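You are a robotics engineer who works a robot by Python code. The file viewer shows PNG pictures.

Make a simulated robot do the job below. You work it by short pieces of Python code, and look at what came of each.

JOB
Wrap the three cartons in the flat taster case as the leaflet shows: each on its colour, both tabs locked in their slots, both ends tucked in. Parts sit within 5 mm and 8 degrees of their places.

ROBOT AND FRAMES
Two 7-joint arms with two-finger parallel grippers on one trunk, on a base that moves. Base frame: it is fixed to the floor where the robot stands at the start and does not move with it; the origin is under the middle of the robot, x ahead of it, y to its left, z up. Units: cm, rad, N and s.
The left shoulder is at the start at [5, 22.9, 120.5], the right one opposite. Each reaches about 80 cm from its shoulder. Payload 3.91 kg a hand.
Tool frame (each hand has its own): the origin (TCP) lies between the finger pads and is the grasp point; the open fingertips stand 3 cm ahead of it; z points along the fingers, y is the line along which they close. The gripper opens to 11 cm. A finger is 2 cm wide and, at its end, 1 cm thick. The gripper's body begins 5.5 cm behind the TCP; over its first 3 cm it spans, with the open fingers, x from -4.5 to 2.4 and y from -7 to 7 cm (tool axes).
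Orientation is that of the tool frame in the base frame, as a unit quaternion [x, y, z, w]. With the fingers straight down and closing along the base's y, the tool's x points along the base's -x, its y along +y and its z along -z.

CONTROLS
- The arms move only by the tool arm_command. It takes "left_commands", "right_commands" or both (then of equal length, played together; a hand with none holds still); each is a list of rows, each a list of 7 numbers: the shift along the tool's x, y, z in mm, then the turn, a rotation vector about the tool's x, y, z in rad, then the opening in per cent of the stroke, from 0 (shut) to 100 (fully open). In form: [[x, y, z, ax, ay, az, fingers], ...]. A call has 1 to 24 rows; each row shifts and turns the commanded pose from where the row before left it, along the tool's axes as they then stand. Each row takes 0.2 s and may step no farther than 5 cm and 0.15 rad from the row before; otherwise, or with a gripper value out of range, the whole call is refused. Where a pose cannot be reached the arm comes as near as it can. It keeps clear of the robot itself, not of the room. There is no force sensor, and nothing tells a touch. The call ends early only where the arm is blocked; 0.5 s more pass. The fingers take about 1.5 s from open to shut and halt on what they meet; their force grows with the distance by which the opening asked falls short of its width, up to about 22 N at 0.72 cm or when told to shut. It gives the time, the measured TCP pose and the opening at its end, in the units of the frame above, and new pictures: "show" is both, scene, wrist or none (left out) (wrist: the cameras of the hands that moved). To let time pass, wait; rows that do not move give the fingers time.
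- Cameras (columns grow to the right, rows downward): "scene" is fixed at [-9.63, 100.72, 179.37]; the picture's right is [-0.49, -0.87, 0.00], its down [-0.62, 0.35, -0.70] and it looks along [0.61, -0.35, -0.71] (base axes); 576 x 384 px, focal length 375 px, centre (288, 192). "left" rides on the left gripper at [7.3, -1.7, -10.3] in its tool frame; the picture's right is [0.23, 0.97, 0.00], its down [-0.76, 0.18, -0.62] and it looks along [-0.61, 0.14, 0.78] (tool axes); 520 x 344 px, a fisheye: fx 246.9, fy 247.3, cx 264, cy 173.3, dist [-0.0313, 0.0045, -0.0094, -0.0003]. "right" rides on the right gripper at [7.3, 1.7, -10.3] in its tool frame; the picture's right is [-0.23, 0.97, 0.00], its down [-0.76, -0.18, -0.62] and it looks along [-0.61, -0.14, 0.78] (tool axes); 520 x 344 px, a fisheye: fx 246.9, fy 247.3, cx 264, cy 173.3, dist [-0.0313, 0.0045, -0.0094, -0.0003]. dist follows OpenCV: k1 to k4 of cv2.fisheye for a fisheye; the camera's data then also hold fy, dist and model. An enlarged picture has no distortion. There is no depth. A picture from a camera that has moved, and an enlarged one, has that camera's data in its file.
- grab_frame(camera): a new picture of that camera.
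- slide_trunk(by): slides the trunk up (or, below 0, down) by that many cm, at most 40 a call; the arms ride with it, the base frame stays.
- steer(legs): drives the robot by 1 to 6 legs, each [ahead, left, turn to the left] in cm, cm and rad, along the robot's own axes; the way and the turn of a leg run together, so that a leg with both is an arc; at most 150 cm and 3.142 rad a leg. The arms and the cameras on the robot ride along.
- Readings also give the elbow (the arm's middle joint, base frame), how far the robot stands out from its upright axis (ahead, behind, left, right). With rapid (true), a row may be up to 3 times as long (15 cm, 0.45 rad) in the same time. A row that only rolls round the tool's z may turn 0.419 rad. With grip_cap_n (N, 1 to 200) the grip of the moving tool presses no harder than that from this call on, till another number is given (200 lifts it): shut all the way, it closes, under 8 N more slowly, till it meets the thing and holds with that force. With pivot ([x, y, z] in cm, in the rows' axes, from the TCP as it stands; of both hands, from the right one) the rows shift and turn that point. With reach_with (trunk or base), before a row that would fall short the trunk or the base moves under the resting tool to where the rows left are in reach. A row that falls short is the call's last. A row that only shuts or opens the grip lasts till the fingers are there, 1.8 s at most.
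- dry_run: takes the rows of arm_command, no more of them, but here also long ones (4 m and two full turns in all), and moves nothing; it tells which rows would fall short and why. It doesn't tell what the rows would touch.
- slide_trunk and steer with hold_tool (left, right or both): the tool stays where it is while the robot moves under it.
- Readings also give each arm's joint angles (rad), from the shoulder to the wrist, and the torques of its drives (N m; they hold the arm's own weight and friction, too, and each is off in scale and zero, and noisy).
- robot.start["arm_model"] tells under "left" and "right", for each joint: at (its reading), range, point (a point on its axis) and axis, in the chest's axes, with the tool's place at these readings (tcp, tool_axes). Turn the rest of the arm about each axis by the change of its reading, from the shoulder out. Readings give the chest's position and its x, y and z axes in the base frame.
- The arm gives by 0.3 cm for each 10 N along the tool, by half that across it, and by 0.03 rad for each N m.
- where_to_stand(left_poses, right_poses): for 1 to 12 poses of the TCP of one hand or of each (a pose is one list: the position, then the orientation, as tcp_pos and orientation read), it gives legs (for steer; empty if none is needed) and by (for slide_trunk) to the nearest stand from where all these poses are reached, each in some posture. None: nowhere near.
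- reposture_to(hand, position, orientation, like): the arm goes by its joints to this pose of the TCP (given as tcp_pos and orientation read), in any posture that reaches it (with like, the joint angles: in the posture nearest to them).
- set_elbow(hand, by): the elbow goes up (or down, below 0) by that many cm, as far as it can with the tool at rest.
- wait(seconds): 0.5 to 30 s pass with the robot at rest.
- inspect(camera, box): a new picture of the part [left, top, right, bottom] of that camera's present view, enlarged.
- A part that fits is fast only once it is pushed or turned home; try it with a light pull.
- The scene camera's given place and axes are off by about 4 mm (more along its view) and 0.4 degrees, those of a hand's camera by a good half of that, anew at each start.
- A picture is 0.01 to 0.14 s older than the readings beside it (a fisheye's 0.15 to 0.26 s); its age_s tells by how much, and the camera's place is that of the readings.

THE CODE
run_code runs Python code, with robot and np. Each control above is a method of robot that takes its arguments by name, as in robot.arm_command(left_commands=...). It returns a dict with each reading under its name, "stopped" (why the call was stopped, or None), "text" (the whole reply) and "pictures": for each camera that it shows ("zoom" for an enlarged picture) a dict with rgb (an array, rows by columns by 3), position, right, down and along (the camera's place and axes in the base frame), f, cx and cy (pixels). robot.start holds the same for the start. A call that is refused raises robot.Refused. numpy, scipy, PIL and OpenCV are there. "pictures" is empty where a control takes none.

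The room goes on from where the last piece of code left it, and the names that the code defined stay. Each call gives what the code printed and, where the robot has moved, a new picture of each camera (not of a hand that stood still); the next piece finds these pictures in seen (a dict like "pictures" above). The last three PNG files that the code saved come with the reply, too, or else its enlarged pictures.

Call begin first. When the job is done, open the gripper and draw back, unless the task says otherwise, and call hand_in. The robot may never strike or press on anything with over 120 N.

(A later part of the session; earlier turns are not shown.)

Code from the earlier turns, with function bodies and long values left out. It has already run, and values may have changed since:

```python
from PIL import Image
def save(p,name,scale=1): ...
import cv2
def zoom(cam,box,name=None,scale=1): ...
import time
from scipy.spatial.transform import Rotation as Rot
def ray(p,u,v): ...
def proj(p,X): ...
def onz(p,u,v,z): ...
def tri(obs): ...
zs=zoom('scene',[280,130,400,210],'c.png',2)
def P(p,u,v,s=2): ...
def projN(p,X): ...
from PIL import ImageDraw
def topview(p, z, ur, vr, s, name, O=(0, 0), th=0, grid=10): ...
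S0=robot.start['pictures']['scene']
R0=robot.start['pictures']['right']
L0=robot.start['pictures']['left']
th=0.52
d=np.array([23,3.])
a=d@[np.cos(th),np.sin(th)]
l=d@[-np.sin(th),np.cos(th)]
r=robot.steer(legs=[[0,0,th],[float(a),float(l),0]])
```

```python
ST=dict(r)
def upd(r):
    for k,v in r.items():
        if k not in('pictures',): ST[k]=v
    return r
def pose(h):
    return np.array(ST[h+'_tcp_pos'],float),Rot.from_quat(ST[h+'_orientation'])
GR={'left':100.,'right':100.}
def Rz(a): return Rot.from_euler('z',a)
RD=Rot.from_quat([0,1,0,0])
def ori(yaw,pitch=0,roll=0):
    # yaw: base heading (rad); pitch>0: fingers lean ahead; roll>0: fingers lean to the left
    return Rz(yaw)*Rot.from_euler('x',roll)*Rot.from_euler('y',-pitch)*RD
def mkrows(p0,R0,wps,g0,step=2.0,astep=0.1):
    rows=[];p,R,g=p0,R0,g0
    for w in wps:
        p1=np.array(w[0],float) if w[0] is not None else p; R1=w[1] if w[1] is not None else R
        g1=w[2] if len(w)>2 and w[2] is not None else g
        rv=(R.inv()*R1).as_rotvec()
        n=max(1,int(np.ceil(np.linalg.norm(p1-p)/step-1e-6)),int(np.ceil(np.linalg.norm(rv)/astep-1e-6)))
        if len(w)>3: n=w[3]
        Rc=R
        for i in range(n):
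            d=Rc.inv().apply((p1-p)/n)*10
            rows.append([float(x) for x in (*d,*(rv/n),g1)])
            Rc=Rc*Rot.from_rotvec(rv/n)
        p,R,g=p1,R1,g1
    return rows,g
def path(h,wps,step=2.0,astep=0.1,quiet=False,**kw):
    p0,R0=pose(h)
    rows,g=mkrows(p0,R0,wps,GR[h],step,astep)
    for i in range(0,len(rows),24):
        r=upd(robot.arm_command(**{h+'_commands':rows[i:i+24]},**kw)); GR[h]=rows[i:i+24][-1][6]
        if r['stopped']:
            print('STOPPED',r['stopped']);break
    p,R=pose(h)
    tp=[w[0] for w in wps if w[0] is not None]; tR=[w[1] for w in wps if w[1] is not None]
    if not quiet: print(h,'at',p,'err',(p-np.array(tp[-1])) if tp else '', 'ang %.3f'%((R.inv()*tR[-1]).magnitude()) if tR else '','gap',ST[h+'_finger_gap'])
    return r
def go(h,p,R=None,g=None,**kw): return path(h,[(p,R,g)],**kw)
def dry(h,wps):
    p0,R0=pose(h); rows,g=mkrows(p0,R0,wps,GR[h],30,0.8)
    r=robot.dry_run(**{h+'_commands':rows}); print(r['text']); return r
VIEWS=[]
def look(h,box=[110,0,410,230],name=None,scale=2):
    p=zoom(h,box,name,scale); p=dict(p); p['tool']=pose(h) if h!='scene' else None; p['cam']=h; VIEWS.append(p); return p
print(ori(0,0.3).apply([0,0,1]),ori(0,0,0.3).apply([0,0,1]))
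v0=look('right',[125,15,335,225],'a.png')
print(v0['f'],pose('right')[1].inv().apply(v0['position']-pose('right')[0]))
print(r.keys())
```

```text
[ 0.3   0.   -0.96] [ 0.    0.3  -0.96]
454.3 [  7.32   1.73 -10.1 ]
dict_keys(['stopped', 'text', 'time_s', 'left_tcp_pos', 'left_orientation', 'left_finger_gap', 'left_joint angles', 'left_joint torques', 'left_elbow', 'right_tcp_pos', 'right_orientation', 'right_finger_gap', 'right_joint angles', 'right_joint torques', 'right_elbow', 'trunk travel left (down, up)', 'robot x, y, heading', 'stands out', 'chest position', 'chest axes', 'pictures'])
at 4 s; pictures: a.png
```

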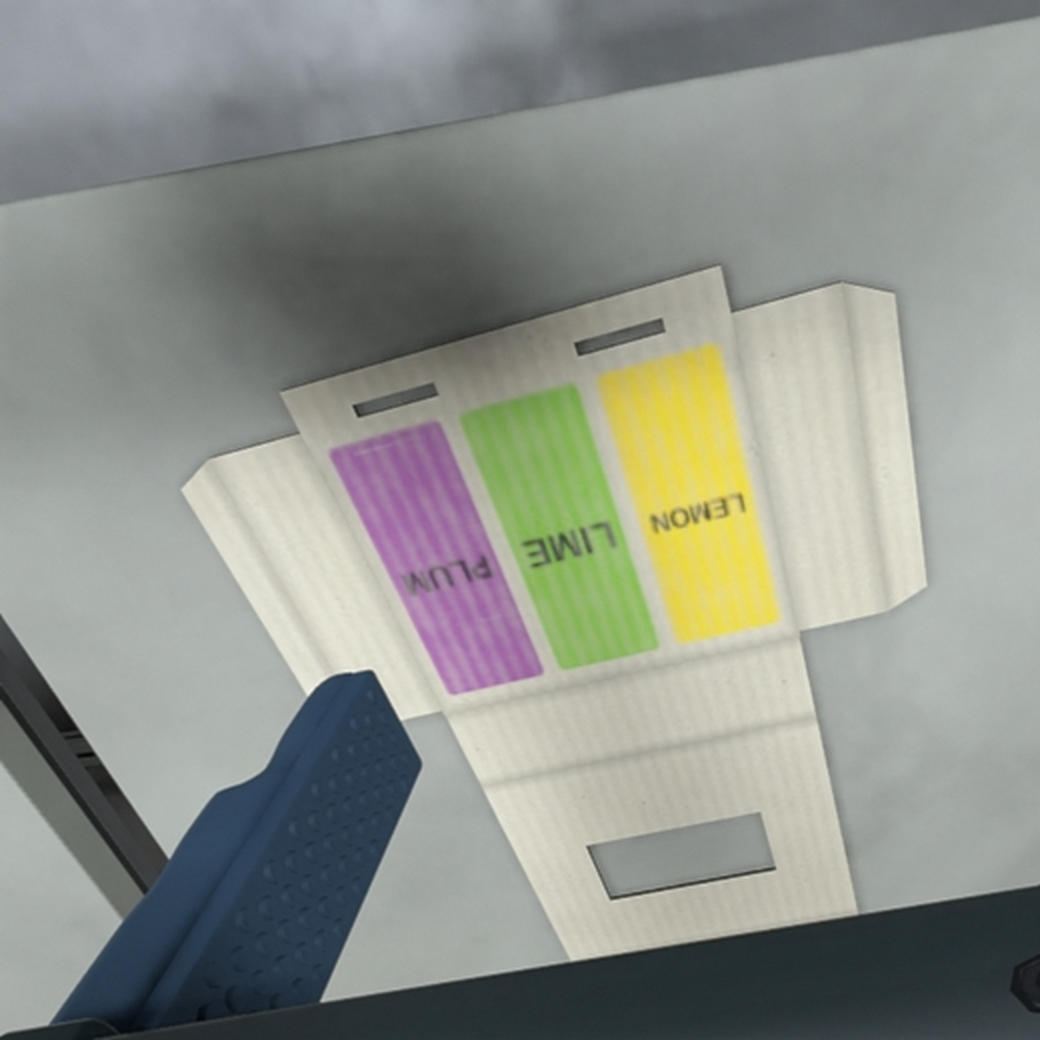

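```python
TH=0.52;O=np.array([58.0,21.5])
def W(u,v,z): return np.array([O[0]+u*np.cos(TH)-v*np.sin(TH),O[1]+u*np.sin(TH)+v*np.cos(TH),z])
def toW(X):
    X=np.array(X,float);d=X[...,:2]-O
    return np.stack([d[...,0]*np.cos(TH)+d[...,1]*np.sin(TH),-d[...,0]*np.sin(TH)+d[...,1]*np.cos(TH),X[...,2]],-1)
def lookat(h,pts,name=None,scale=2,margin=4):
    f=robot.grab_frame(camera=h)['pictures'][h]
    uv=projN(f,np.array(pts,float));H,Wd=f['rgb'].shape[:2]
    b=[max(0,uv[:,0].min()-margin),max(0,uv[:,1].min()-margin),min(Wd,uv[:,0].max()+margin),min(H,uv[:,1].max()+margin)]
    return look(h,[int(x) for x in b],name,scale)
CASE=[W(-1,9,86),W(-1,-9,86),W(2,15,86),W(2,-15,86),W(15,15,86),W(15,-15,86),W(28,9,86),W(28,-9,86)]
def relcam(v): return v['tool'][1].inv().apply(v['position']-v['tool'][0])
for (u,v,z,yaw,pit,rol) in [(8,-2,112,0,-0.2,0),(6,-4,105,0,-0.1,0.0),(8,-14,108,0.9,0,0),(12,-4,110,0.3,-0.5,0)]:
    go('right',W(u,v,z),ori(TH+yaw,pit,rol),step=3)
    vv=lookat('right',CASE); print(relcam(vv))
ims=[np.asarray(v['rgb']) for v in VIEWS[-4:]]
Image.fromarray(np.vstack([np.hstack(ims[:2]),np.hstack(ims[2:])]).astype('uint8')).save('a.png')
```

```text
right at [ 65.95  23.84 112.06] err [0.01 0.1  0.06] ang 0.001 gap 11.02
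[  7.33   1.83 -10.21]
right at [ 65.33  21.15 104.89] err [ 0.14  0.14 -0.11] ang 0.006 gap 11.02
[  7.25   1.66 -10.28]
right at [ 71.75  13.37 108.04] err [-0.15  0.04  0.04] ang 0.005 gap 11.02
[  7.4    1.38 -10.09]
right at [ 70.47  23.89 109.93] err [ 0.07 -0.1  -0.07] ang 0.008 gap 11.02
[  7.29   1.69 -10.19]
at 10 s; pictures: scene, right, a.png
```

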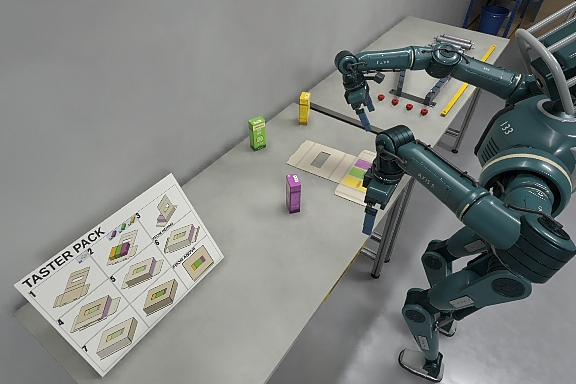

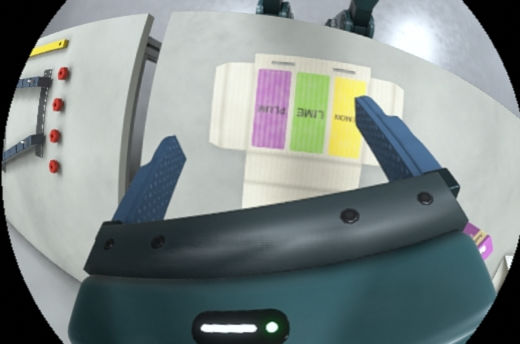

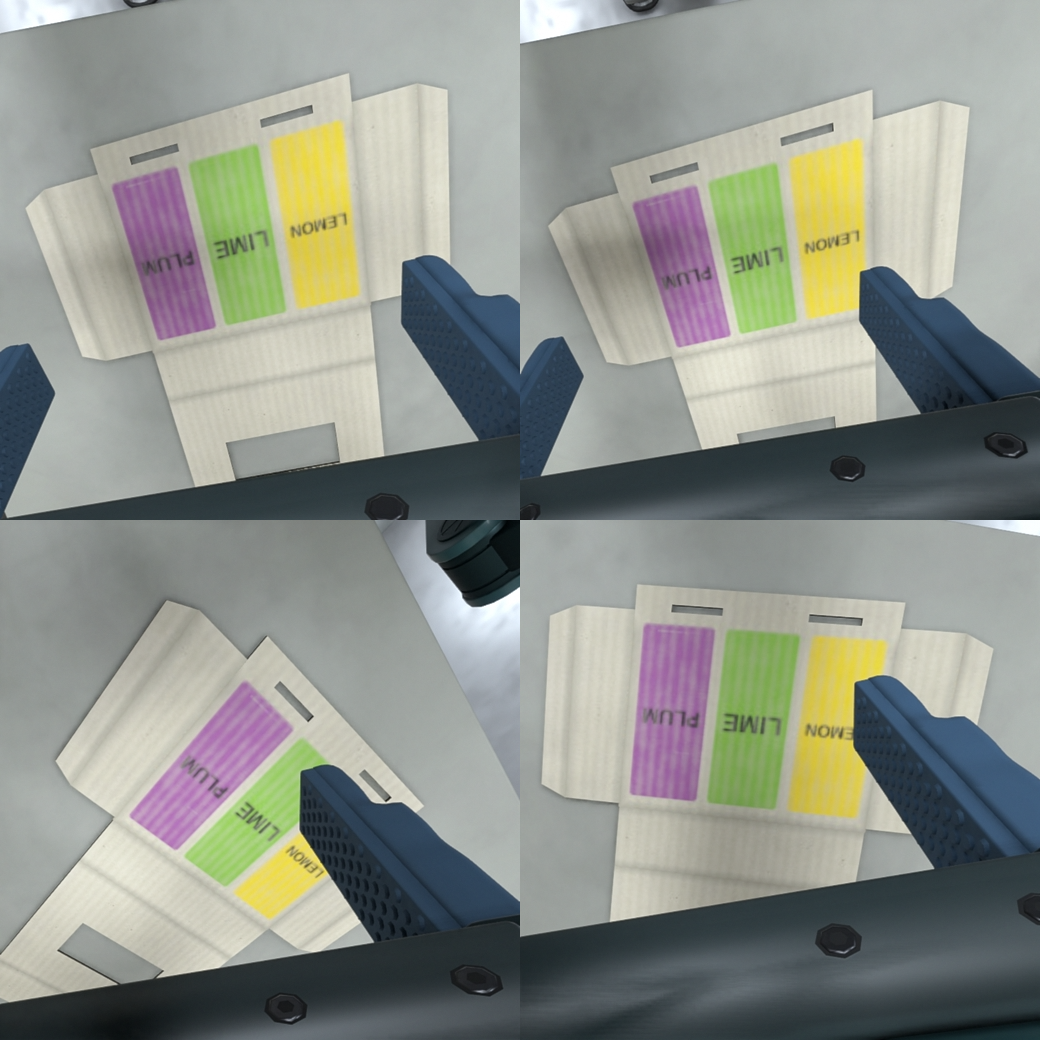

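```python
print(ST['right_joint angles'])
for (u,v,z,yaw,pit,rol) in [(-4,-2,106,0,0,0),(3,-12,106,0.2,0,0.3)]:
    go('right',W(u,v,z),ori(TH+yaw,pit,rol),step=3)
    vv=lookat('right',CASE); print(relcam(vv))
go('right',W(-4,-30,112),ori(TH),step=3)
for (u,v,z,yaw,pit,rol) in [(-2,8,110,0,0,0),(8,2,112,0,-0.2,0),(6,4,105,0,-0.1,0.0),(8,12,108,-0.9,0,0),(12,4,110,-0.3,-0.5,0),(-4,2,106,0,0,0),(3,12,107,-0.2,0,-0.3)]:
    go('left',W(u,v,z),ori(TH+yaw,pit,rol),step=3)
    vv=lookat('left',CASE); print(relcam(vv))
ims=[np.asarray(v['rgb']) for v in VIEWS[-9:]]
Image.fromarray(np.vstack([np.hstack(ims[:3]),np.hstack(ims[3:6]),np.hstack(ims[6:])]).astype('uint8')).resize((1170,1170)).save('a.png')
```

```text
[1.787, -0.051, -1.899, 0.639, -0.983, 2.021, -2.751]
right at [ 55.53  18.   105.89] err [ 0.01  0.22 -0.11] ang 0.009 gap 11.02
[  7.21   1.77 -10.12]
right at [ 66.63  11.96 106.07] err [ 0.06 -0.62  0.07] ang 0.005 gap 11.02
[  7.21   1.59 -10.23]
right at [ 69.22  -6.4  111.9 ] err [-0.22  0.12 -0.1 ] ang 0.006 gap 11.02
left at [ 50.54  29.31 110.63] err [-1.75  1.86  0.63] ang 0.002 gap 10.99
[  7.38  -1.77 -10.28]
left at [ 50.6   29.21 110.68] err [-13.35   2.    -1.32] ang 0.200 gap 10.99
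[  7.25  -1.81 -10.33]
left at [ 50.8   29.4  110.75] err [-10.42   1.45   5.75] ang 0.100 gap 10.99
[  7.42  -1.87 -10.15]
left at [ 51.88  30.44 110.13] err [-7.1  -5.45  2.13] ang 0.748 gap 10.99
[  7.27  -1.62 -10.37]
left at [ 51.97  30.43 110.06] err [-14.46  -0.5    0.06] ang 0.524 gap 10.99
[  7.25  -1.69 -10.35]
left at [ 52.02  30.54 110.08] err [-1.51  9.29  4.08] ang 0.150 gap 10.99
[  7.29  -1.78 -10.24]
left at [ 54.47  33.08 106.92] err [-0.17 -0.32 -0.08] ang 0.005 gap 10.99
[  7.35  -1.76 -10.33]
at 23 s; pictures: scene, right, left, a.png
```

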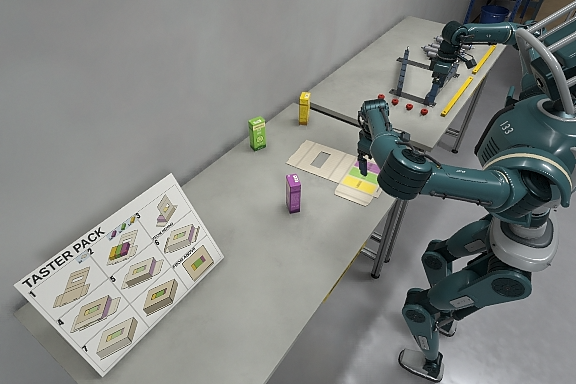

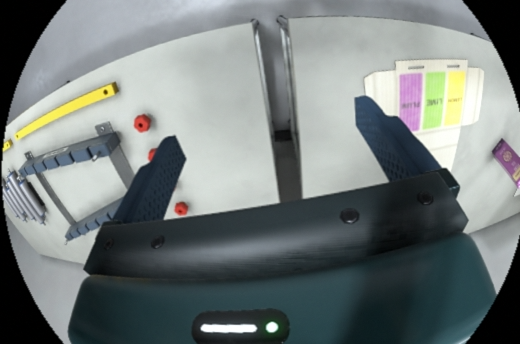

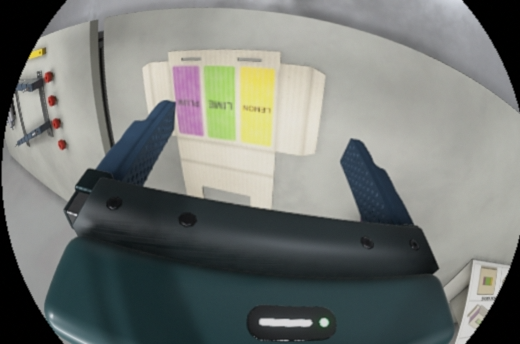

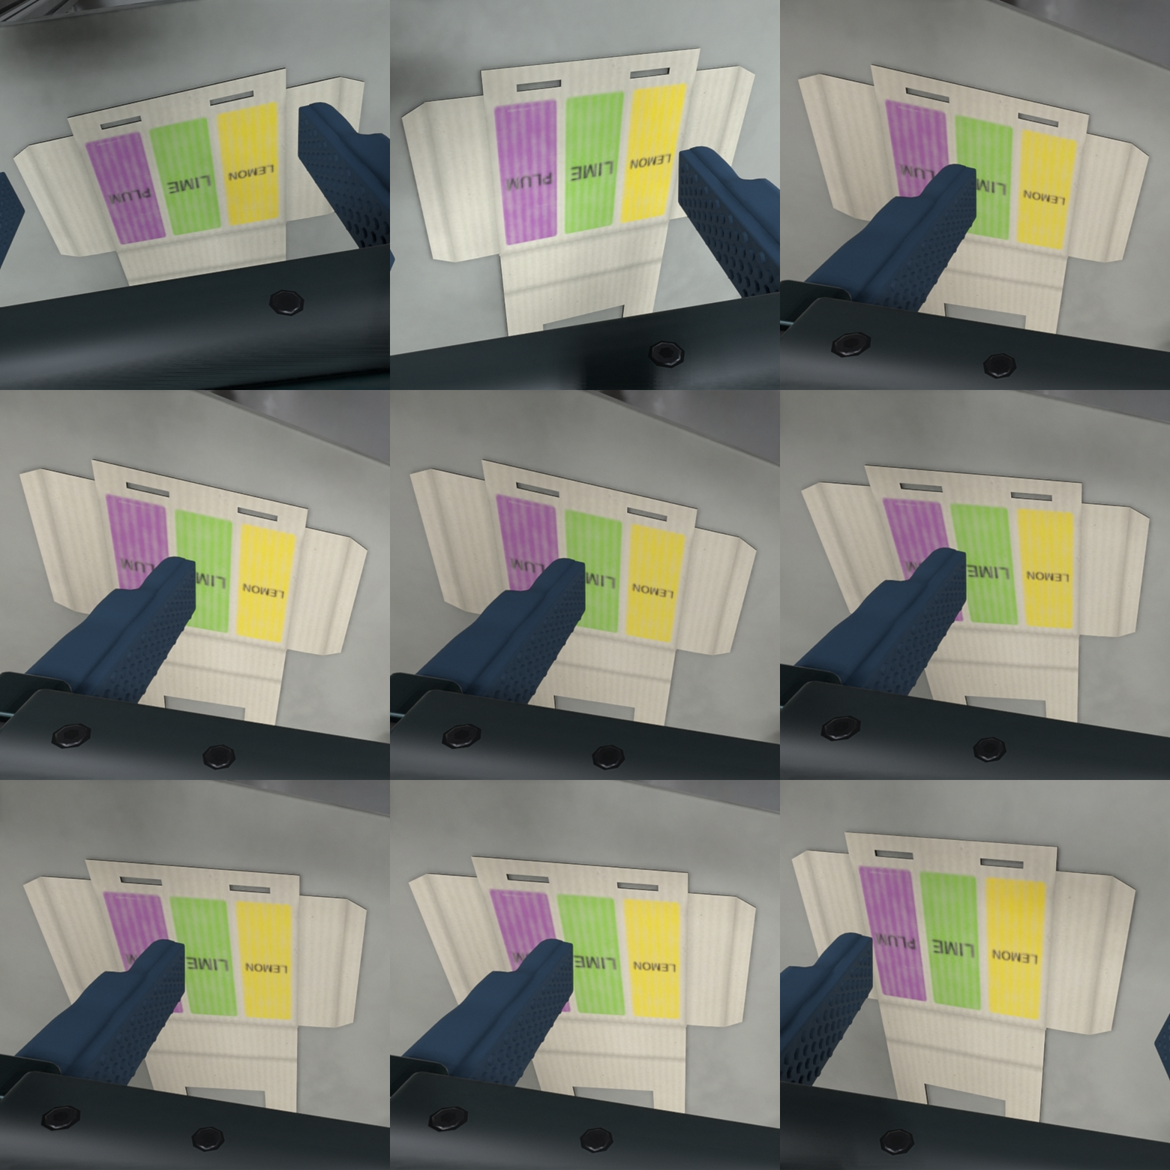

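```python
print(ST['text'])
dry('left',[(W(8,2,112),ori(TH,-0.2,0))])
AM=robot.start['arm_model']
def chest():
    return np.array(ST['chest position']),np.array(ST['chest axes']).T
def fk(h,q,full=False):
    m=AM[h];R=np.eye(3);t=np.zeros(3);pts=[];axs=[]
    for i in range(7):
        a=np.array(m['axis'][i]);a=a/np.linalg.norm(a);p=np.array(m['point'][i])
        pts.append(R@p+t);axs.append(R@a)
        Ri=Rot.from_rotvec(a*(q[i]-m['at'][i])).as_matrix()
        t=t+R@(p-Ri@p);R=R@Ri
    P=R@np.array(m['tcp'])+t;RR=R@np.array(m['tool_axes']).T
    return (P,RR,np.array(pts),np.array(axs)) if full else (P,RR)
for h in('left','right'):
    c,C=chest();P_,R_=fk(h,ST[h+'_joint angles']);print(h,c+C@P_,ST[h+'_tcp_pos'],(Rot.from_matrix(C@R_).inv()*pose(h)[1]).magnitude())
```

```text
time_s: 22.7
left_tcp_pos: [54.47, 33.08, 106.92]
left_orientation: [-0.159, 0.976, -0.149, 0.022]
left_finger_gap: 10.99
left_joint angles: [-1.161, 2.44, 1.21, 1.881, 2.046, -1.168, 0.846]
left_joint torques: [12.77, 1.82, 6.07, -1.96, 0.39, 0.07, -0.03]
left_elbow: [27.2, 52.98, 129.72]
right_tcp_pos: [69.15, -6.25, 112.01]
right_orientation: [-0.256, 0.967, -0.002, 0.0]
right_finger_gap: 11.02
right_joint angles: [2.26, 1.26, -1.974, 2.126, -1.267, 1.689, -2.3]
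right_joint torques: [7.41, -6.67, 6.38, -0.06, 0.05, 0.17, 0.18]
right_elbow: [60.82, -34.8, 126.87]
left joints allow a turn about the tool's z of: [3.84, -2.269]
trunk travel left (down, up): [-42.5, 7.8]
robot x, y, heading: [23.05, 3.58, 0.514]
stands out: [48.1, 29.5, 48.2, 58.5]
chest position: [22.99, 3.18, 120.43]
chest axes: [[0.869, 0.4949, 0.0], [-0.4949, 0.869, 0.0], [0.0, 0.0, 1.0]]
left hand would fall short: row 1 (row 1: joint 1, 2 at its end (1 is at the shoulder); short by 9.6 cm and 0.297 rad; another posture of the arm reaches the last pose; with reach_with the robot looks for a place from which the rows are in reach)
left [ 54.44  33.1  106.92] [54.47, 33.08, 106.92] 0.0017163874514749481
right [ 69.09  -6.28 111.97] [69.15, -6.25, 112.01] 0.0009187846020163183
at 23 s; pictures: scene
```

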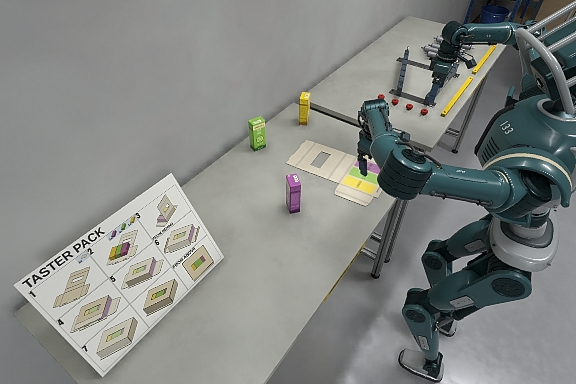

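```python
from scipy.optimize import least_squares
def ik(h,p,R,q0,wreg=0.02,cc=None):
    c,C=cc if cc is not None else chest()
    pt=C.T@(np.array(p)-c);Rt=C.T@R.as_matrix();rg=np.array(AM[h]['range']);mid=rg.mean(1);half=(rg[:,1]-rg[:,0])/2
    def f(q):
        P_,R_=fk(h,q);return np.r_[P_-pt,20*Rot.from_matrix(R_@Rt.T).as_rotvec(),wreg*((q-mid)/half)**3*5]
    s=least_squares(f,np.clip(q0,rg[:,0]+1e-3,rg[:,1]-1e-3),bounds=(rg[:,0],rg[:,1]),max_nfev=60)
    e=np.linalg.norm(s.fun[:6]);marg=np.minimum(s.x-rg[:,0],rg[:,1]-s.x)
    el=c+C@fk(h,s.x,True)[2][3]
    return s.x,e,marg,el
def iks(h,p,R,n=14,cc=None,show=True):
    rg=np.array(AM[h]['range']);out=[];rs=np.random.RandomState(0)
    for i in range(n):
        q,e,m,el=ik(h,p,R,rs.uniform(rg[:,0],rg[:,1]),cc=cc)
        if e<0.1 and not any(np.abs(q-o[0]).max()<0.25 for o in out): out.append((q,e,m,el))
    out.sort(key=lambda o:-o[2].min())
    if show:
        for q,e,m,el in out: print(h,q,'margin %.2f j%d'%(m.min(),m.argmin()+1),'elbow',toW(el))
    return out
t=time.time()
iks('left',W(3,15,110),ori(TH));iks('right',W(3,-15,110),ori(TH));print(time.time()-t)
print(toW(chest()[0]))
```

```text
left [ 1.96  0.66 -1.77  1.87 -1.27  1.52 -1.97] margin 0.48 j6 elbow [-10.51  41.86 129.79]
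left [-0.93  2.56  1.05  1.87 -1.09  1.32 -2.06] margin 0.01 j2 elbow [-12.32  40.   135.67]
right [ 1.96  0.74 -1.77  1.89 -1.28  1.55 -2.03] margin 0.46 j6 elbow [-12.08 -41.01 129.18]
right [ 1.93  0.75 -1.74  1.89  1.85 -1.56  1.11] margin 0.44 j6 elbow [-11.95 -41.08 128.68]
right [-0.89  2.49  0.99  1.89 -1.09  1.31 -2.13] margin 0.07 j2 elbow [-13.96 -38.86 135.83]
2.659564971923828
[-39.49   1.5  120.43]
at 23 s; pictures: none, as the robot has not moved
```

```python
go('left',W(-8,25,120),ori(TH),step=3)
q,e,m,el=ik('left',W(-8,25,120),ori(TH),[1.96,0.66,-1.77,1.87,1.87,-1.52,1.17]);print(q,e,m)
def repost(h,p,R,like=None):
    kw={} if like is None else {'like':[float(x) for x in like]}
    r=upd(robot.reposture_to(hand=h,position=[float(x) for x in p],orientation=[float(x) for x in R.as_quat()],**kw))
    print(h,'repost',toW(pose(h)[0]),ST[h+'_joint angles'],r['stopped']);return r
repost('left',W(-8,25,120),ori(TH),q)
```

```text
left at [ 38.76  39.41 119.75] err [ 0.12  0.19 -0.25] ang 0.007 gap 10.99
[ 2.26  1.07 -1.66  2.16  2.14 -1.81  1.15] 0.0003808399221110001 [0.71 1.47 0.91 0.35 0.72 0.2  1.86]
left repost [ -8.09  24.84 119.94] [2.182, 1.075, -1.569, 2.164, 2.128, -1.841, 1.171] None
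at 30 s; pictures: scene, left
```

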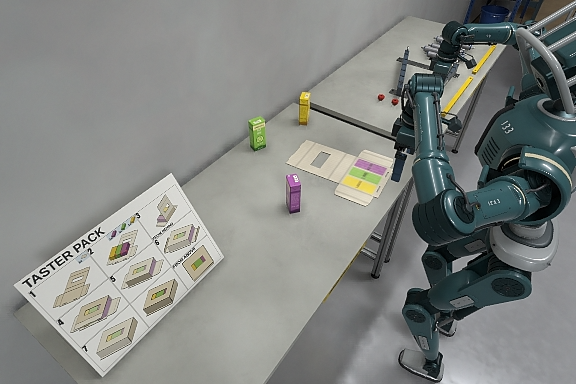

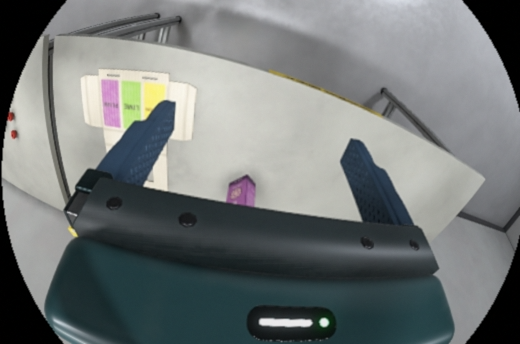

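```python
def fkpose(h):
    c,C=chest();P_,R_=fk(h,ST[h+'_joint angles']);return c+C@P_,Rot.from_matrix(C@R_)
def look(h,box=[110,0,410,230],name=None,scale=2):
    p=zoom(h,box,name,scale); p=dict(p); p['cam']=h
    if h!='scene': p['tool']=pose(h);p['fk']=fkpose(h)
    VIEWS.append(p); return p
def path(h,wps,step=2.0,astep=0.1,quiet=False,**kw):
    p0,R0=pose(h)
    rows,g=mkrows(p0,R0,wps,GR[h],step,astep)
    ok=True
    for i in range(0,len(rows),24):
        r=upd(robot.arm_command(**{h+'_commands':rows[i:i+24]},**kw)); GR[h]=rows[i:i+24][-1][6]
        if r['stopped'] or 'short' in r['text']:
            print('STOPPED',r['stopped'],[l for l in r['text'].split('\n') if 'short' in l or 'block' in l]);ok=False;break
    p,R=pose(h)
    tp=[w[0] for w in wps if w[0] is not None]; tR=[w[1] for w in wps if w[1] is not None]
    if not quiet: print(h,'at',toW(p),'err',(toW(p)-toW(tp[-1])) if tp else '', 'fk',toW(fkpose(h)[0])-toW(p),'ang %.3f'%((R.inv()*tR[-1]).magnitude()) if tR else '','gap',ST[h+'_finger_gap'])
    if not ok: raise RuntimeError('move ended early')
    return r
n0=len(VIEWS)
for (u,v,z,yaw,pit,rol) in [(-2,8,110,0,0,0),(8,2,112,0,-0.2,0),(6,4,105,0,-0.1,0.0),(8,12,108,-0.9,0,0),(11,4,109,-0.3,-0.4,0),(-4,2,106,0,0,0)]:
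    go('left',W(u,v,z),ori(TH+yaw,pit,rol),step=3)
    vv=lookat('left',CASE); print(relcam(vv),ST['left_joint angles'])
ims=[np.asarray(v['rgb']) for v in VIEWS[-6:]]
Image.fromarray(np.vstack([np.hstack(ims[:3]),np.hstack(ims[3:6])]).astype('uint8')).resize((1170,780)).save('a.png')
```

```text
left at [ -1.96   7.99 110.04] err [ 0.04 -0.01  0.04] fk [-0.04  0.05  0.08] ang 0.005 gap 10.99
[  7.27  -1.78 -10.29] [1.957, 0.497, -1.71, 1.957, 1.904, -1.494, 1.428]
left at [  7.74   1.99 112.21] err [-0.26 -0.01  0.21] fk [-0.05 -0.06  0.01] ang 0.009 gap 10.99
[  7.11  -1.69 -10.21] [1.861, 0.161, -1.684, 1.234, 2.039, -1.7, 1.072]
left at [  6.22   3.87 104.64] err [ 0.22 -0.13 -0.36] fk [-0.08 -0.01 -0.05] ang 0.009 gap 10.99
[  7.43  -1.6  -10.22] [1.787, 0.283, -1.77, 1.508, 1.885, -1.482, 1.19]
left at [  8.    12.31 108.26] err [-0.    0.31  0.26] fk [-0.08 -0.08 -0.07] ang 0.009 gap 10.99
[  7.33  -1.78 -10.13] [1.84, 0.524, -1.716, 1.642, 1.796, -1.546, 0.201]
left at [ 11.12   3.84 108.94] err [ 0.12 -0.16 -0.06] fk [0.09 0.07 0.01] ang 0.006 gap 10.99
[  7.27  -1.68 -10.24] [1.777, -0.014, -1.784, 0.806, 2.07, -1.913, 0.534]
left at [ -4.01   2.32 106.07] err [-0.01  0.32  0.07] fk [-0.12 -0.17 -0.04] ang 0.003 gap 10.99
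[  7.3   -1.79 -10.23] [1.923, 0.307, -1.78, 1.939, 1.854, -1.361, 1.571]
at 41 s; pictures: scene, left, a.png
```

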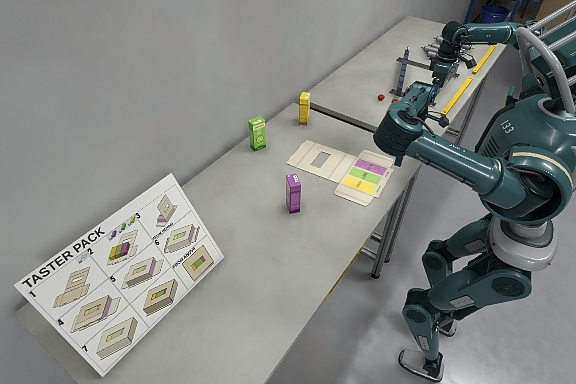

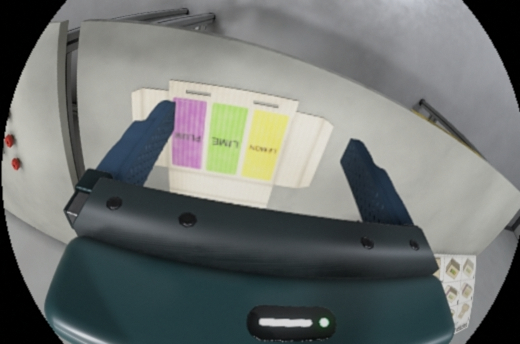

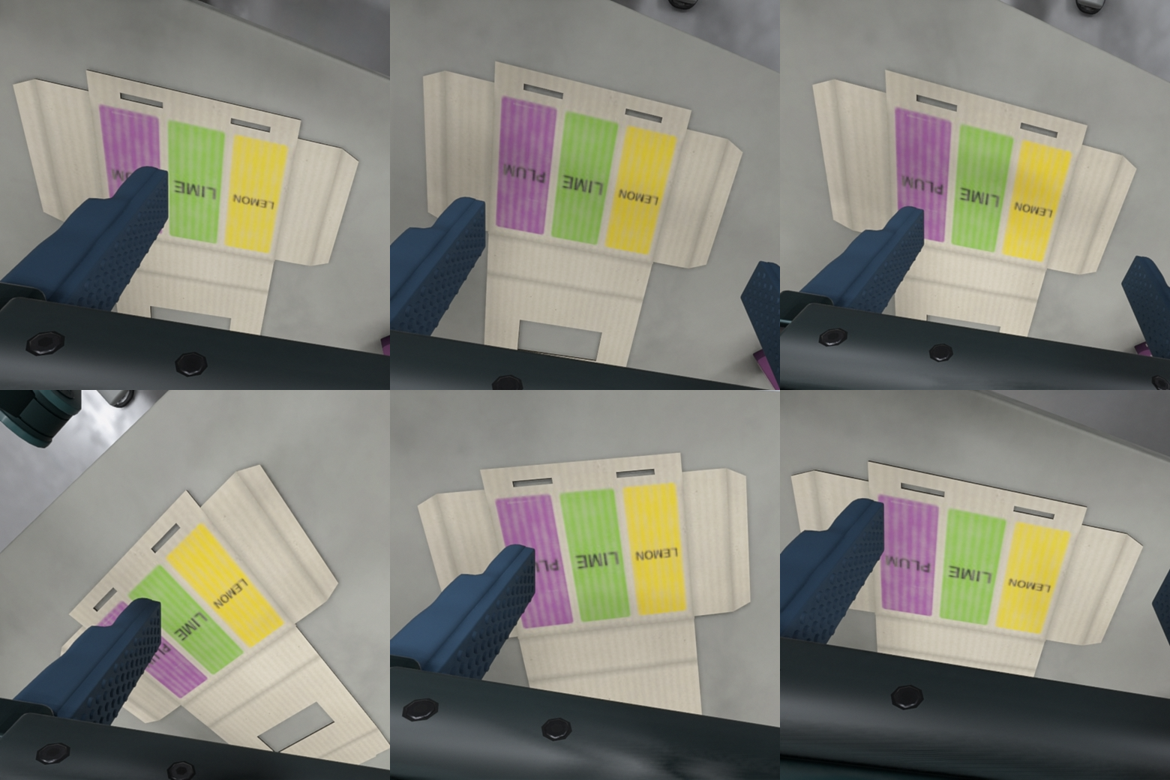

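```python
def rect(p,z,ur,vr,s):
    U=ur[1]-(np.arange(int(round((ur[1]-ur[0])*s)))+0.5)/s;V=vr[1]-(np.arange(int(round((vr[1]-vr[0])*s)))+0.5)/s
    uu,vv=np.meshgrid(U,V,indexing='ij')
    X=np.stack([O[0]+uu*np.cos(TH)-vv*np.sin(TH),O[1]+uu*np.sin(TH)+vv*np.cos(TH),np.full_like(uu,z)],-1)
    m=(projN(p,X)-0.5).astype('float32')
    return cv2.remap(np.asarray(p['rgb']).astype('uint8'),m[...,0],m[...,1],cv2.INTER_CUBIC)
ur=(-3,18);vr=(-12,12);s=16
def feat(im):
    f=im.astype('float32')+1;lg=np.log(f);a=lg[...,0]-lg[...,1];b=lg[...,1]-lg[...,2]
    mask=(im.max(-1)>115)&~((f[...,2]>f[...,0]*1.25))
    a-=np.median(a[mask&(np.hypot(a,b)<0.2)]);b-=np.median(b[mask&(np.hypot(a,b)<0.2)])
    c=np.clip(np.hypot(a,b)/0.5,0,1)
    return c.astype('float32'),cv2.erode(mask.astype('uint8'),np.ones((1,1)))&cv2.erode(cv2.morphologyEx(mask.astype('uint8'),cv2.MORPH_CLOSE,np.ones((7,7))),np.ones((11,11)))
zs['cam']='scene'
ALL=VIEWS+[zs]
refi=1;Fr,Mr=feat(rect(ALL[refi],86,ur,vr,s))
OBS=[];gp=[(u,v) for u in(3,8,13) for v in(-7,0,7)]
for i,p in enumerate(ALL):
    F,M=feat(rect(p,86,ur,vr,s));Hm=np.eye(3,dtype='float32')
    try:
        A=np.eye(2,3,dtype='float32')
        cc,A=cv2.findTransformECC(Fr,F,A,cv2.MOTION_EUCLIDEAN,(3,100,1e-6),M,31)
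        Hm[:2]=A
        cc,Hm=cv2.findTransformECC(Fr,F,Hm,cv2.MOTION_HOMOGRAPHY,(3,200,1e-7),M,5)
    except Exception as e: print(i,'fail');continue
    pts=[]
    for u,v in gp:
        x=Hm@[(vr[1]-v)*s-0.5,(ur[1]-u)*s-0.5,1];x=x[:2]/x[2]
        pts.append((ur[1]-(x[1]+0.5)/s,vr[1]-(x[0]+0.5)/s))
    pts=np.array(pts);px=projN(p,np.array([W(u,v,86) for u,v in pts]))
    print(i,p['cam'],'%.3f'%cc,toW(p['position']),pts[4]-gp[4],pts[8]-pts[0]-(10,14))
    if cc>0.95: OBS.append((i,px))
```

```text
0 right 0.972 [ -5.56   8.99 123.52] [-0.01 -0.01] [-0.04 -0.12]
1 right 1.000 [  2.9   -0.08 123.52] [-0. -0.] [-0.  0.]
2 right 0.996 [ -0.    -2.34 115.85] [-0.28 -0.14] [-0.23 -0.38]
3 right 0.976 [  2.21 -18.79 118.15] [ 0.17 -0.16] [-0.04 -0.08]
4 right 0.992 [ 10.14  -2.96 122.38] [-0.07  0.3 ] [ 0.27 -0.09]
5 right 0.974 [-11.16  -0.04 115.97] [0.01 0.11] [ 0.17 -0.19]
6 right 0.995 [ -4.04 -15.53 116.29] [0.35 0.28] [0.03 0.21]
7 left 0.967 [ -9.98   8.73 120.91] [ 0.2  -0.27] [-0.08 -0.13]
8 left 0.967 [ -9.85   8.58 121.01] [ 0.5  -0.41] [-0.05 -0.1 ]
9 left 0.967 [ -9.75   8.58 120.9 ] [ 0.35 -0.34] [-0.11 -0.12]
10 left 0.968 [ -8.25  10.42 120.53] [ 0.24 -0.18] [ 0.01 -0.14]
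11 left 0.967 [ -8.22  10.3  120.42] [ 0.31 -0.26] [-0.09 -0.11]
12 left 0.968 [ -8.16  10.25 120.34] [ 0.23 -0.42] [-0.11 -0.14]
13 left 0.972 [ -4.2   14.61 117.34] [ 0.41 -0.44] [-0.09 -0.01]
14 left 0.968 [ -9.22   6.16 120.33] [ 0.46 -0.77] [-0.12 -0.2 ]
15 left 0.974 [  2.74   0.32 123.61] [ 0.64 -0.46] [-0.06 -0.12]
16 left 0.972 [ -0.1    2.28 115.58] [ 0.17 -0.15] [-0.07 -0.09]
17 left 0.969 [  1.99  16.92 118.37] [0.04 0.05] [ 0.45 -0.38]
18 left 0.973 [  8.11   3.03 121.22] [ 0.3  -0.28] [-0.07 -0.07]
19 left 0.972 [-11.31   0.56 116.31] [ 0.43 -0.12] [-0.16 -0.04]
20 scene 0.999 [-19.33 102.35 179.37] [-0.1   2.39] [-0.3  -0.56]
at 41 s; pictures: none, as the robot has not moved
```

```python
def corr(p,d):
    # d: 3 shift (cam axes, cm), 3 rot (cam axes)
    B=np.stack([p['right'],p['down'],p['along']],1);q=dict(p)
    q['position']=np.array(p['position'])+B@d[:3];B2=B@Rot.from_rotvec(d[3:]).as_matrix()
    q['right'],q['down'],q['along']=B2.T;return q
CI={'left':0,'right':1,'scene':2}
nO=len(OBS)
def res(x):
    cams=x[:18].reshape(3,6);z=x[18];G=x[19:37].reshape(9,2);per=x[37:].reshape(nO,6)
    X=np.array([W(u,v,z) for u,v in G]);out=[]
    for k,(i,px) in enumerate(OBS):
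        p=ALL[i];q=corr(p,cams[CI[p['cam']]]+(per[k] if p['cam']!='scene' else 0))
        d=np.linalg.norm(X-p['position'],axis=1).mean()
        out.append(((projN(q,X)-px)*d/p['f']/0.04).ravel())
    out.append((cams/np.array([[.2]*3+[.004]*3]*2+[[.4,.4,.8]+[.007]*3])).ravel())
    out.append((per/np.array([.08]*3+[.002]*3)).ravel())
    return np.concatenate(out)
x0=np.r_[np.zeros(18),86,np.array(gp).ravel(),np.zeros(6*nO)]
sol=least_squares(res,x0,x_scale='jac');x=sol.x
cov=np.linalg.inv(sol.jac.T@sol.jac);sd=np.sqrt(np.diag(cov))
np.set_printoptions(precision=4);print(x[:18].reshape(3,6),'\n',sd[:18].reshape(3,6),x[18],sd[18],np.sqrt(np.mean(sol.fun**2)))
print(x[19:37].reshape(9,2)-gp,sd[19:21]);print(x[37:].reshape(nO,6).std(0));np.set_printoptions(precision=2)
CAL={k:x[:18].reshape(3,6)[i] for k,i in CI.items()};ZB=x[18]
```

```text
[[ 0.0024  0.2004  0.0847 -0.0008  0.0079  0.0018]
 [ 0.1755  0.3335  0.3196 -0.0024 -0.003  -0.0027]
 [-0.2531 -0.1734 -0.9601  0.0107  0.0028  0.0007]] 
 [[0.1008 0.1041 0.1168 0.002  0.0021 0.0021]
 [0.1027 0.1072 0.1155 0.0023 0.0022 0.0022]
 [0.3211 0.3145 0.4905 0.0023 0.0024 0.003 ]] 86.1214082207063 0.11234460141383729 0.8376575997148741
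[[ 0.5517  0.1269]
 [ 0.5624  0.0385]
 [ 0.5759 -0.043 ]
 [ 0.4927  0.1189]
 [ 0.5061  0.0329]
 [ 0.5218 -0.0459]
 [ 0.4385  0.1104]
 [ 0.4546  0.0268]
 [ 0.4726 -0.0496]] [0.0755 0.0794]
[0.0957 0.0878 0.1044 0.0014 0.0024 0.0042]
at 41 s; pictures: none, as the robot has not moved
```

```python
def C(p): return corr(p,CAL[p['cam']])
def tv(p,z,ur,vr,s,name=None,grid=2,raw=False):
    im=rect(p if raw else C(p),z,ur,vr,s)
    I=Image.fromarray(im);D=ImageDraw.Draw(I,'RGBA')
    if grid:
      for u in np.arange(np.ceil(ur[0]/grid)*grid,ur[1],grid):
        y=(ur[1]-u)*s;D.line([0,y,I.width,y],fill=(0,0,255,50));D.text((2,y),'%g'%u,fill=(255,0,0))
      for v in np.arange(np.ceil(vr[0]/grid)*grid,vr[1],grid):
        x=(vr[1]-v)*s;D.line([x,0,x,I.height],fill=(0,0,255,50));D.text((x+2,2),'%g'%v,fill=(255,0,0))
    if name: I.save(name)
    return I
k=[i for i,_ in OBS].index(1)
p1=corr(ALL[1],CAL['right']+x[37:].reshape(nO,6)[k])
tv(p1,ZB,(-4,30),(-17,17),30,'a.png',raw=True)
tv(zs,ZB,(-4,42),(-17,17),24,'b.png')
```

```text
at 41 s; pictures: a.png, b.png
```

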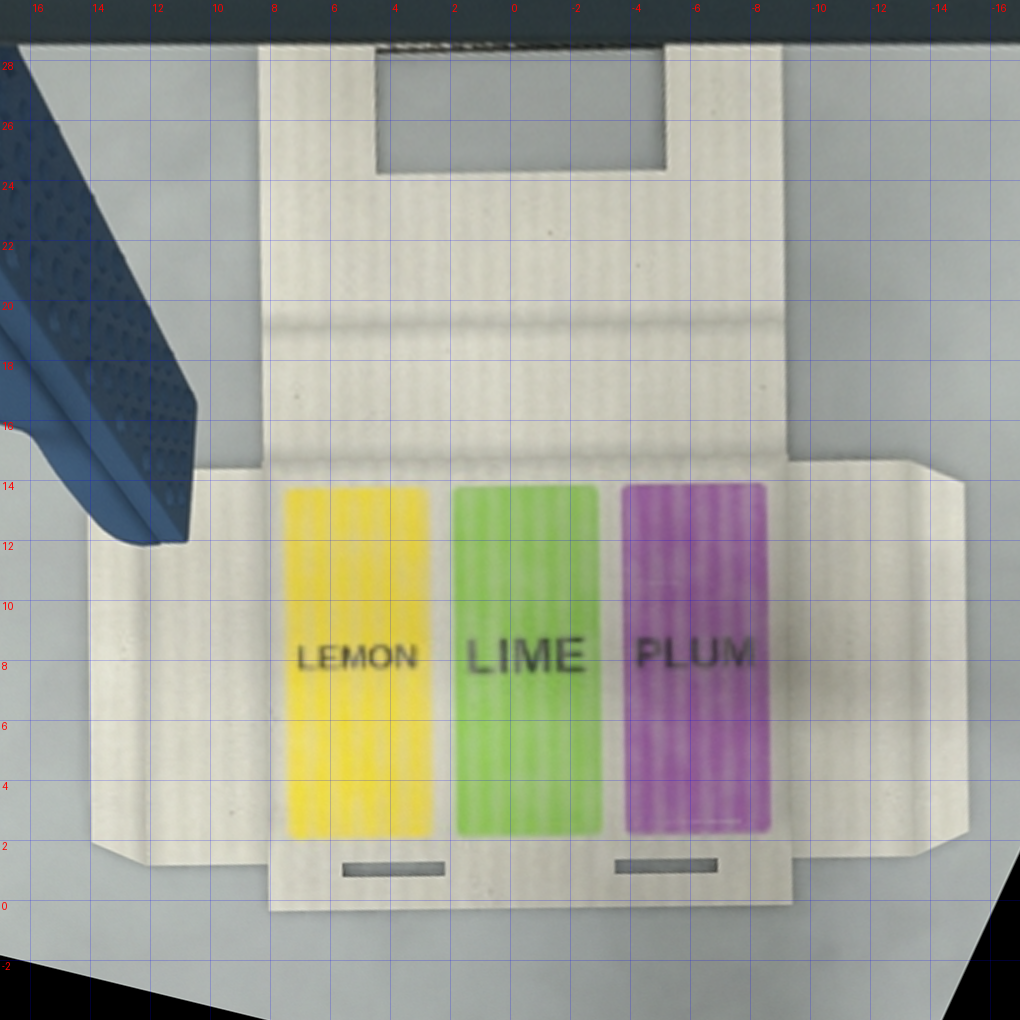

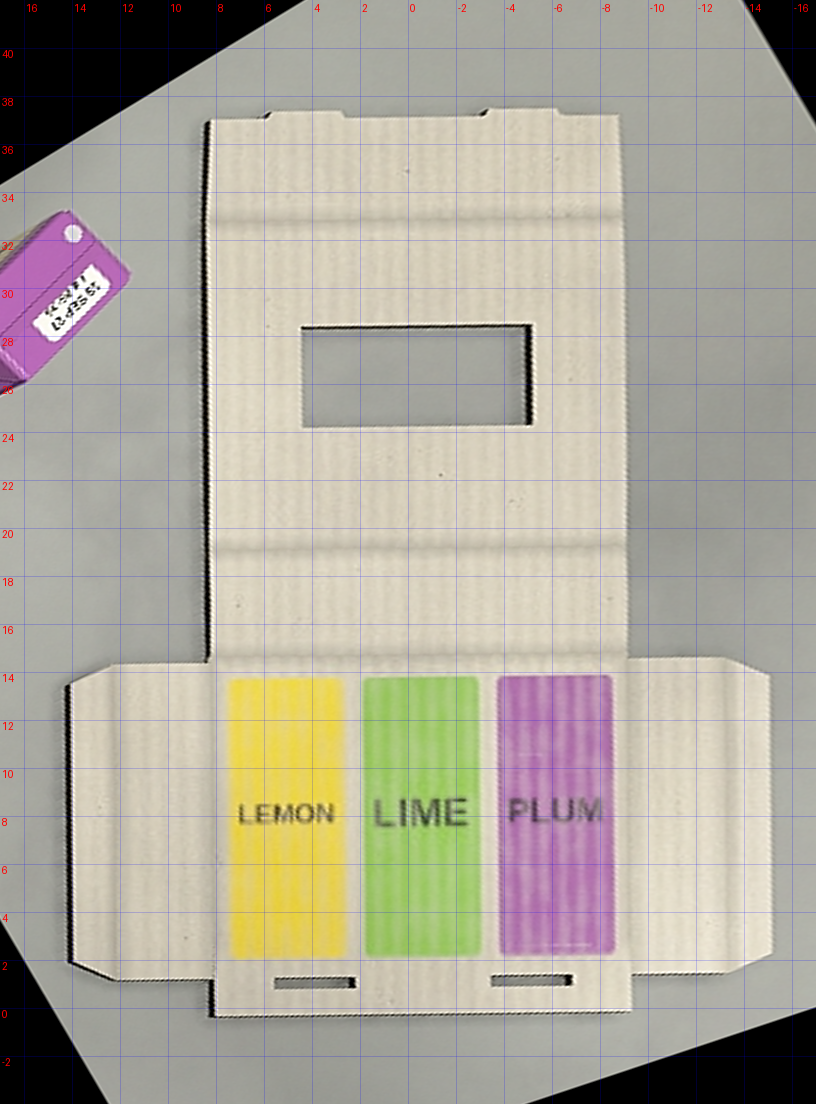

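```python
O=W(-0.25,-0.67,0)[:2];TH=0.5315;ZT=ZB-0.3
go('left',W(0,10,112),ori(TH),step=3)
sp=look('scene',[280,165,316,219],'a.png',1.5)
sg=look('scene',[235,108,283,156],'b.png',1.5)
sy=look('scene',[280,85,328,133],'c.png',1.5)
def height(p,bot,top,s=1.5):
    b=onz(C(p),bot[0]/s,bot[1]/s,ZT);o,d=ray(C(p),top[0]/s,top[1]/s);t=((b-o)[:2]@d[:2])/(d[:2]@d[:2]);return toW(b),toW(o+t*d)
print(height(sp,(345,520),(349,231)),height(sp,(452,502),(464,209)))
print(height(sg,(382,521),(355,203)),height(sg,(517,470),(503,148)),height(sg,(329,471),(303,152)))
print(height(sy,(371,473),(380,165)),height(sy,(466,486),(479,175)))
```

```text
left at [ -0.14  10.04 111.97] err [-0.14  0.04 -0.03] fk [ 0.04 -0.08 -0.14] ang 0.008 gap 10.99
(array([23.24, 30.22, 85.82]), array([23.19, 30.2 , 98.53])) (array([20.67, 27.87, 85.82]), array([20.63, 27.85, 98.69]))
(array([51.85,  8.14, 85.82]), array([51.91,  8.18, 98.52])) (array([49.4 ,  3.58, 85.82]), array([49.35,  3.54, 98.71])) (array([54.88,  6.78, 85.82]), array([54.83,  6.75, 98.59]))
(array([ 45.49, -17.06,  85.82]), array([ 45.46, -17.08,  98.46])) (array([ 42.12, -18.06,  85.82]), array([ 42.15, -18.05,  98.56]))
at 42 s; pictures: scene, left, a.png, b.png, c.png
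```

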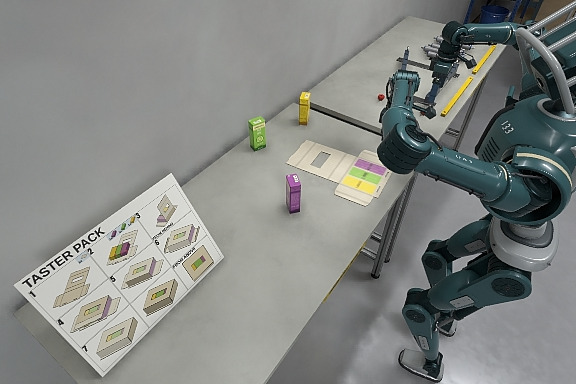

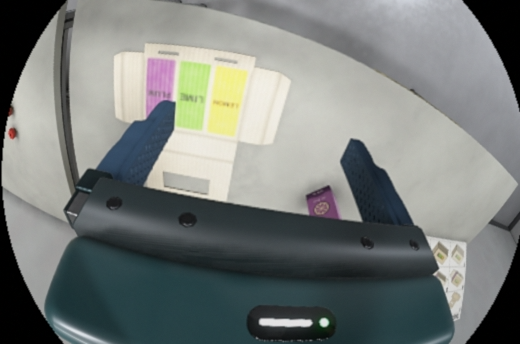

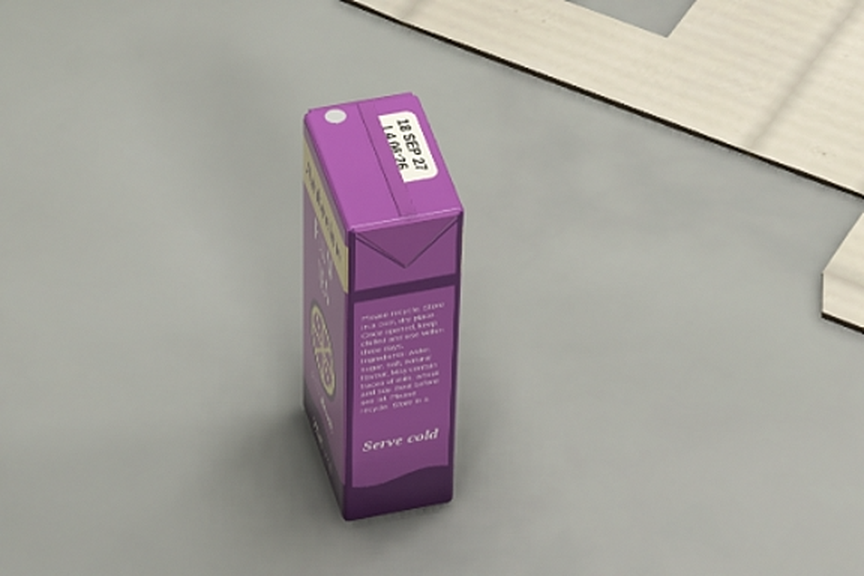

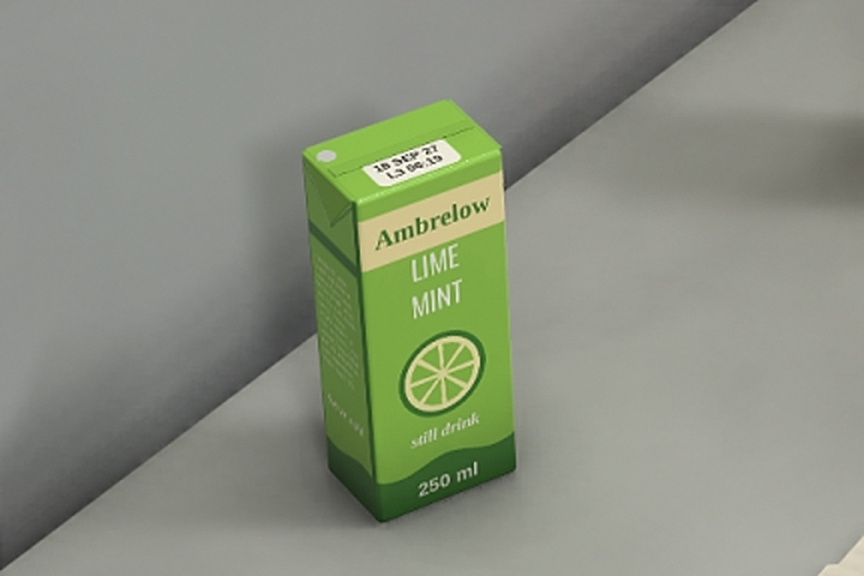

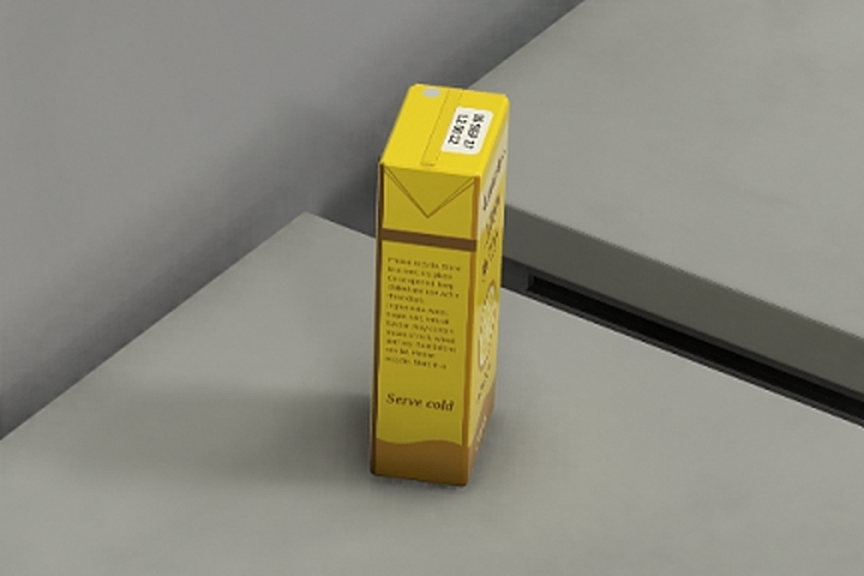

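```python
def toprect(p,pts,z=98.65,s=1.5):
    X=np.array([toW(onz(C(p),u/s,v/s,z)) for u,v in pts])[:,:2]
    w=(X[1]-X[0]+X[2]-X[3])/2;d=(X[3]-X[0]+X[2]-X[1])/2
    print(X.mean(0),'w',np.linalg.norm(w).round(2),np.degrees(np.arctan2(w[1],w[0])).round(1),'d',np.linalg.norm(d).round(2),np.degrees(np.arctan2(d[1],d[0])).round(1))
toprect(sp,[(349,231),(303,113),(416,93),(464,209)])
toprect(sg,[(355,203),(503,148),(449,98),(302,151)])
toprect(sy,[(380,165),(410,84),(510,95),(479,175)])
for uv in [(297,101),(15,312)]: print(toW(onz(corr(S0,CAL['scene']),*uv,ZT)))
print(toW(onz(C(sy),306/1.5,212/1.5,ZT)),toW(onz(C(sy),0,440/1.5,ZT)),toW(onz(C(sg),0,570/1.5,ZT)))
```

```text
[23.74 27.17] w 5.28 -45.4 d 3.53 -135.1
[52.11  5.13] w 5.42 -116.5 d 3.39 -26.9
[ 44.49 -19.97] w 5.46 -73.2 d 3.49 -161.6
[ 55.41 -33.4   85.82]
[70.04 97.93 85.82]
[ 56.13 -31.29  85.82] [ 58.27 -12.13  85.82] [61.34 16.55 85.82]
at 42 s; pictures: none, as the robot has not moved
```

```python
go('left',W(-14,40,112),ori(TH),step=3)
wp=[(W(-16,48,100),ori(TH-1.4,0.7))]
dry('left',wp)
iks('left',*wp[0]);print(ST['left_joint angles'])
```

```text
left at [-14.11  39.83 112.14] err [-0.11 -0.17  0.14] fk [-0.04 -0.07 -0.13] ang 0.009 gap 10.99
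every row is in reach
left [ 2.2   0.44  2.03  1.91  0.94  1.44 -0.17] margin 0.54 j3 elbow [-11.1   39.88 135.71]
left [ 1.07  2.07 -1.5   1.91 -0.71  1.24  1.29] margin 0.50 j2 elbow [-44.81  53.73 126.79]
left [-0.81  0.9   1.07  1.91  1.91 -1.83 -1.46] margin 0.18 j6 elbow [-45.78  50.9  107.23]
left [ 1.93  0.33  1.93  1.91 -2.01 -1.68  2.83] margin 0.17 j7 elbow [ -6.62  36.87 129.88]
left [-0.25  2.37 -1.02  1.91 -2.86 -1.05 -2.74] margin 0.00 j5 elbow [-27.27  48.05 140.53]
left [ 2.61  0.64  2.12  1.91 -2.57 -1.16 -3.  ] margin 0.00 j7 elbow [-20.55  44.97 140.43]
[2.215, 1.735, -1.7, 2.377, 1.874, -1.99, 0.731]
at 45 s; pictures: scene, left
```

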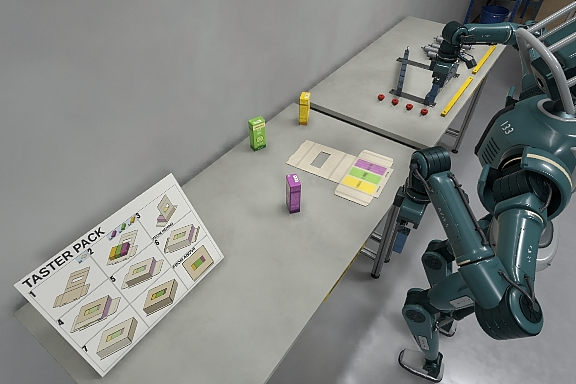

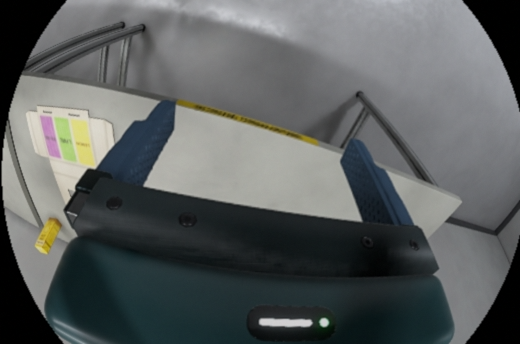

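```python
path('left',wp,step=3)
f=robot.grab_frame(camera='left')['pictures']['left'];f['cam']='left';save(f,'a.png',2);fL=f
print(ST['left_joint angles'])
```

```text
left at [-16.1   47.84 100.09] err [-0.1  -0.16  0.09] fk [-0.   -0.02 -0.18] ang 0.007 gap 10.99
[2.15, 2.189, -2.016, 1.916, 1.984, -1.71, -1.496]
at 49 s; pictures: scene, left, a.png
```

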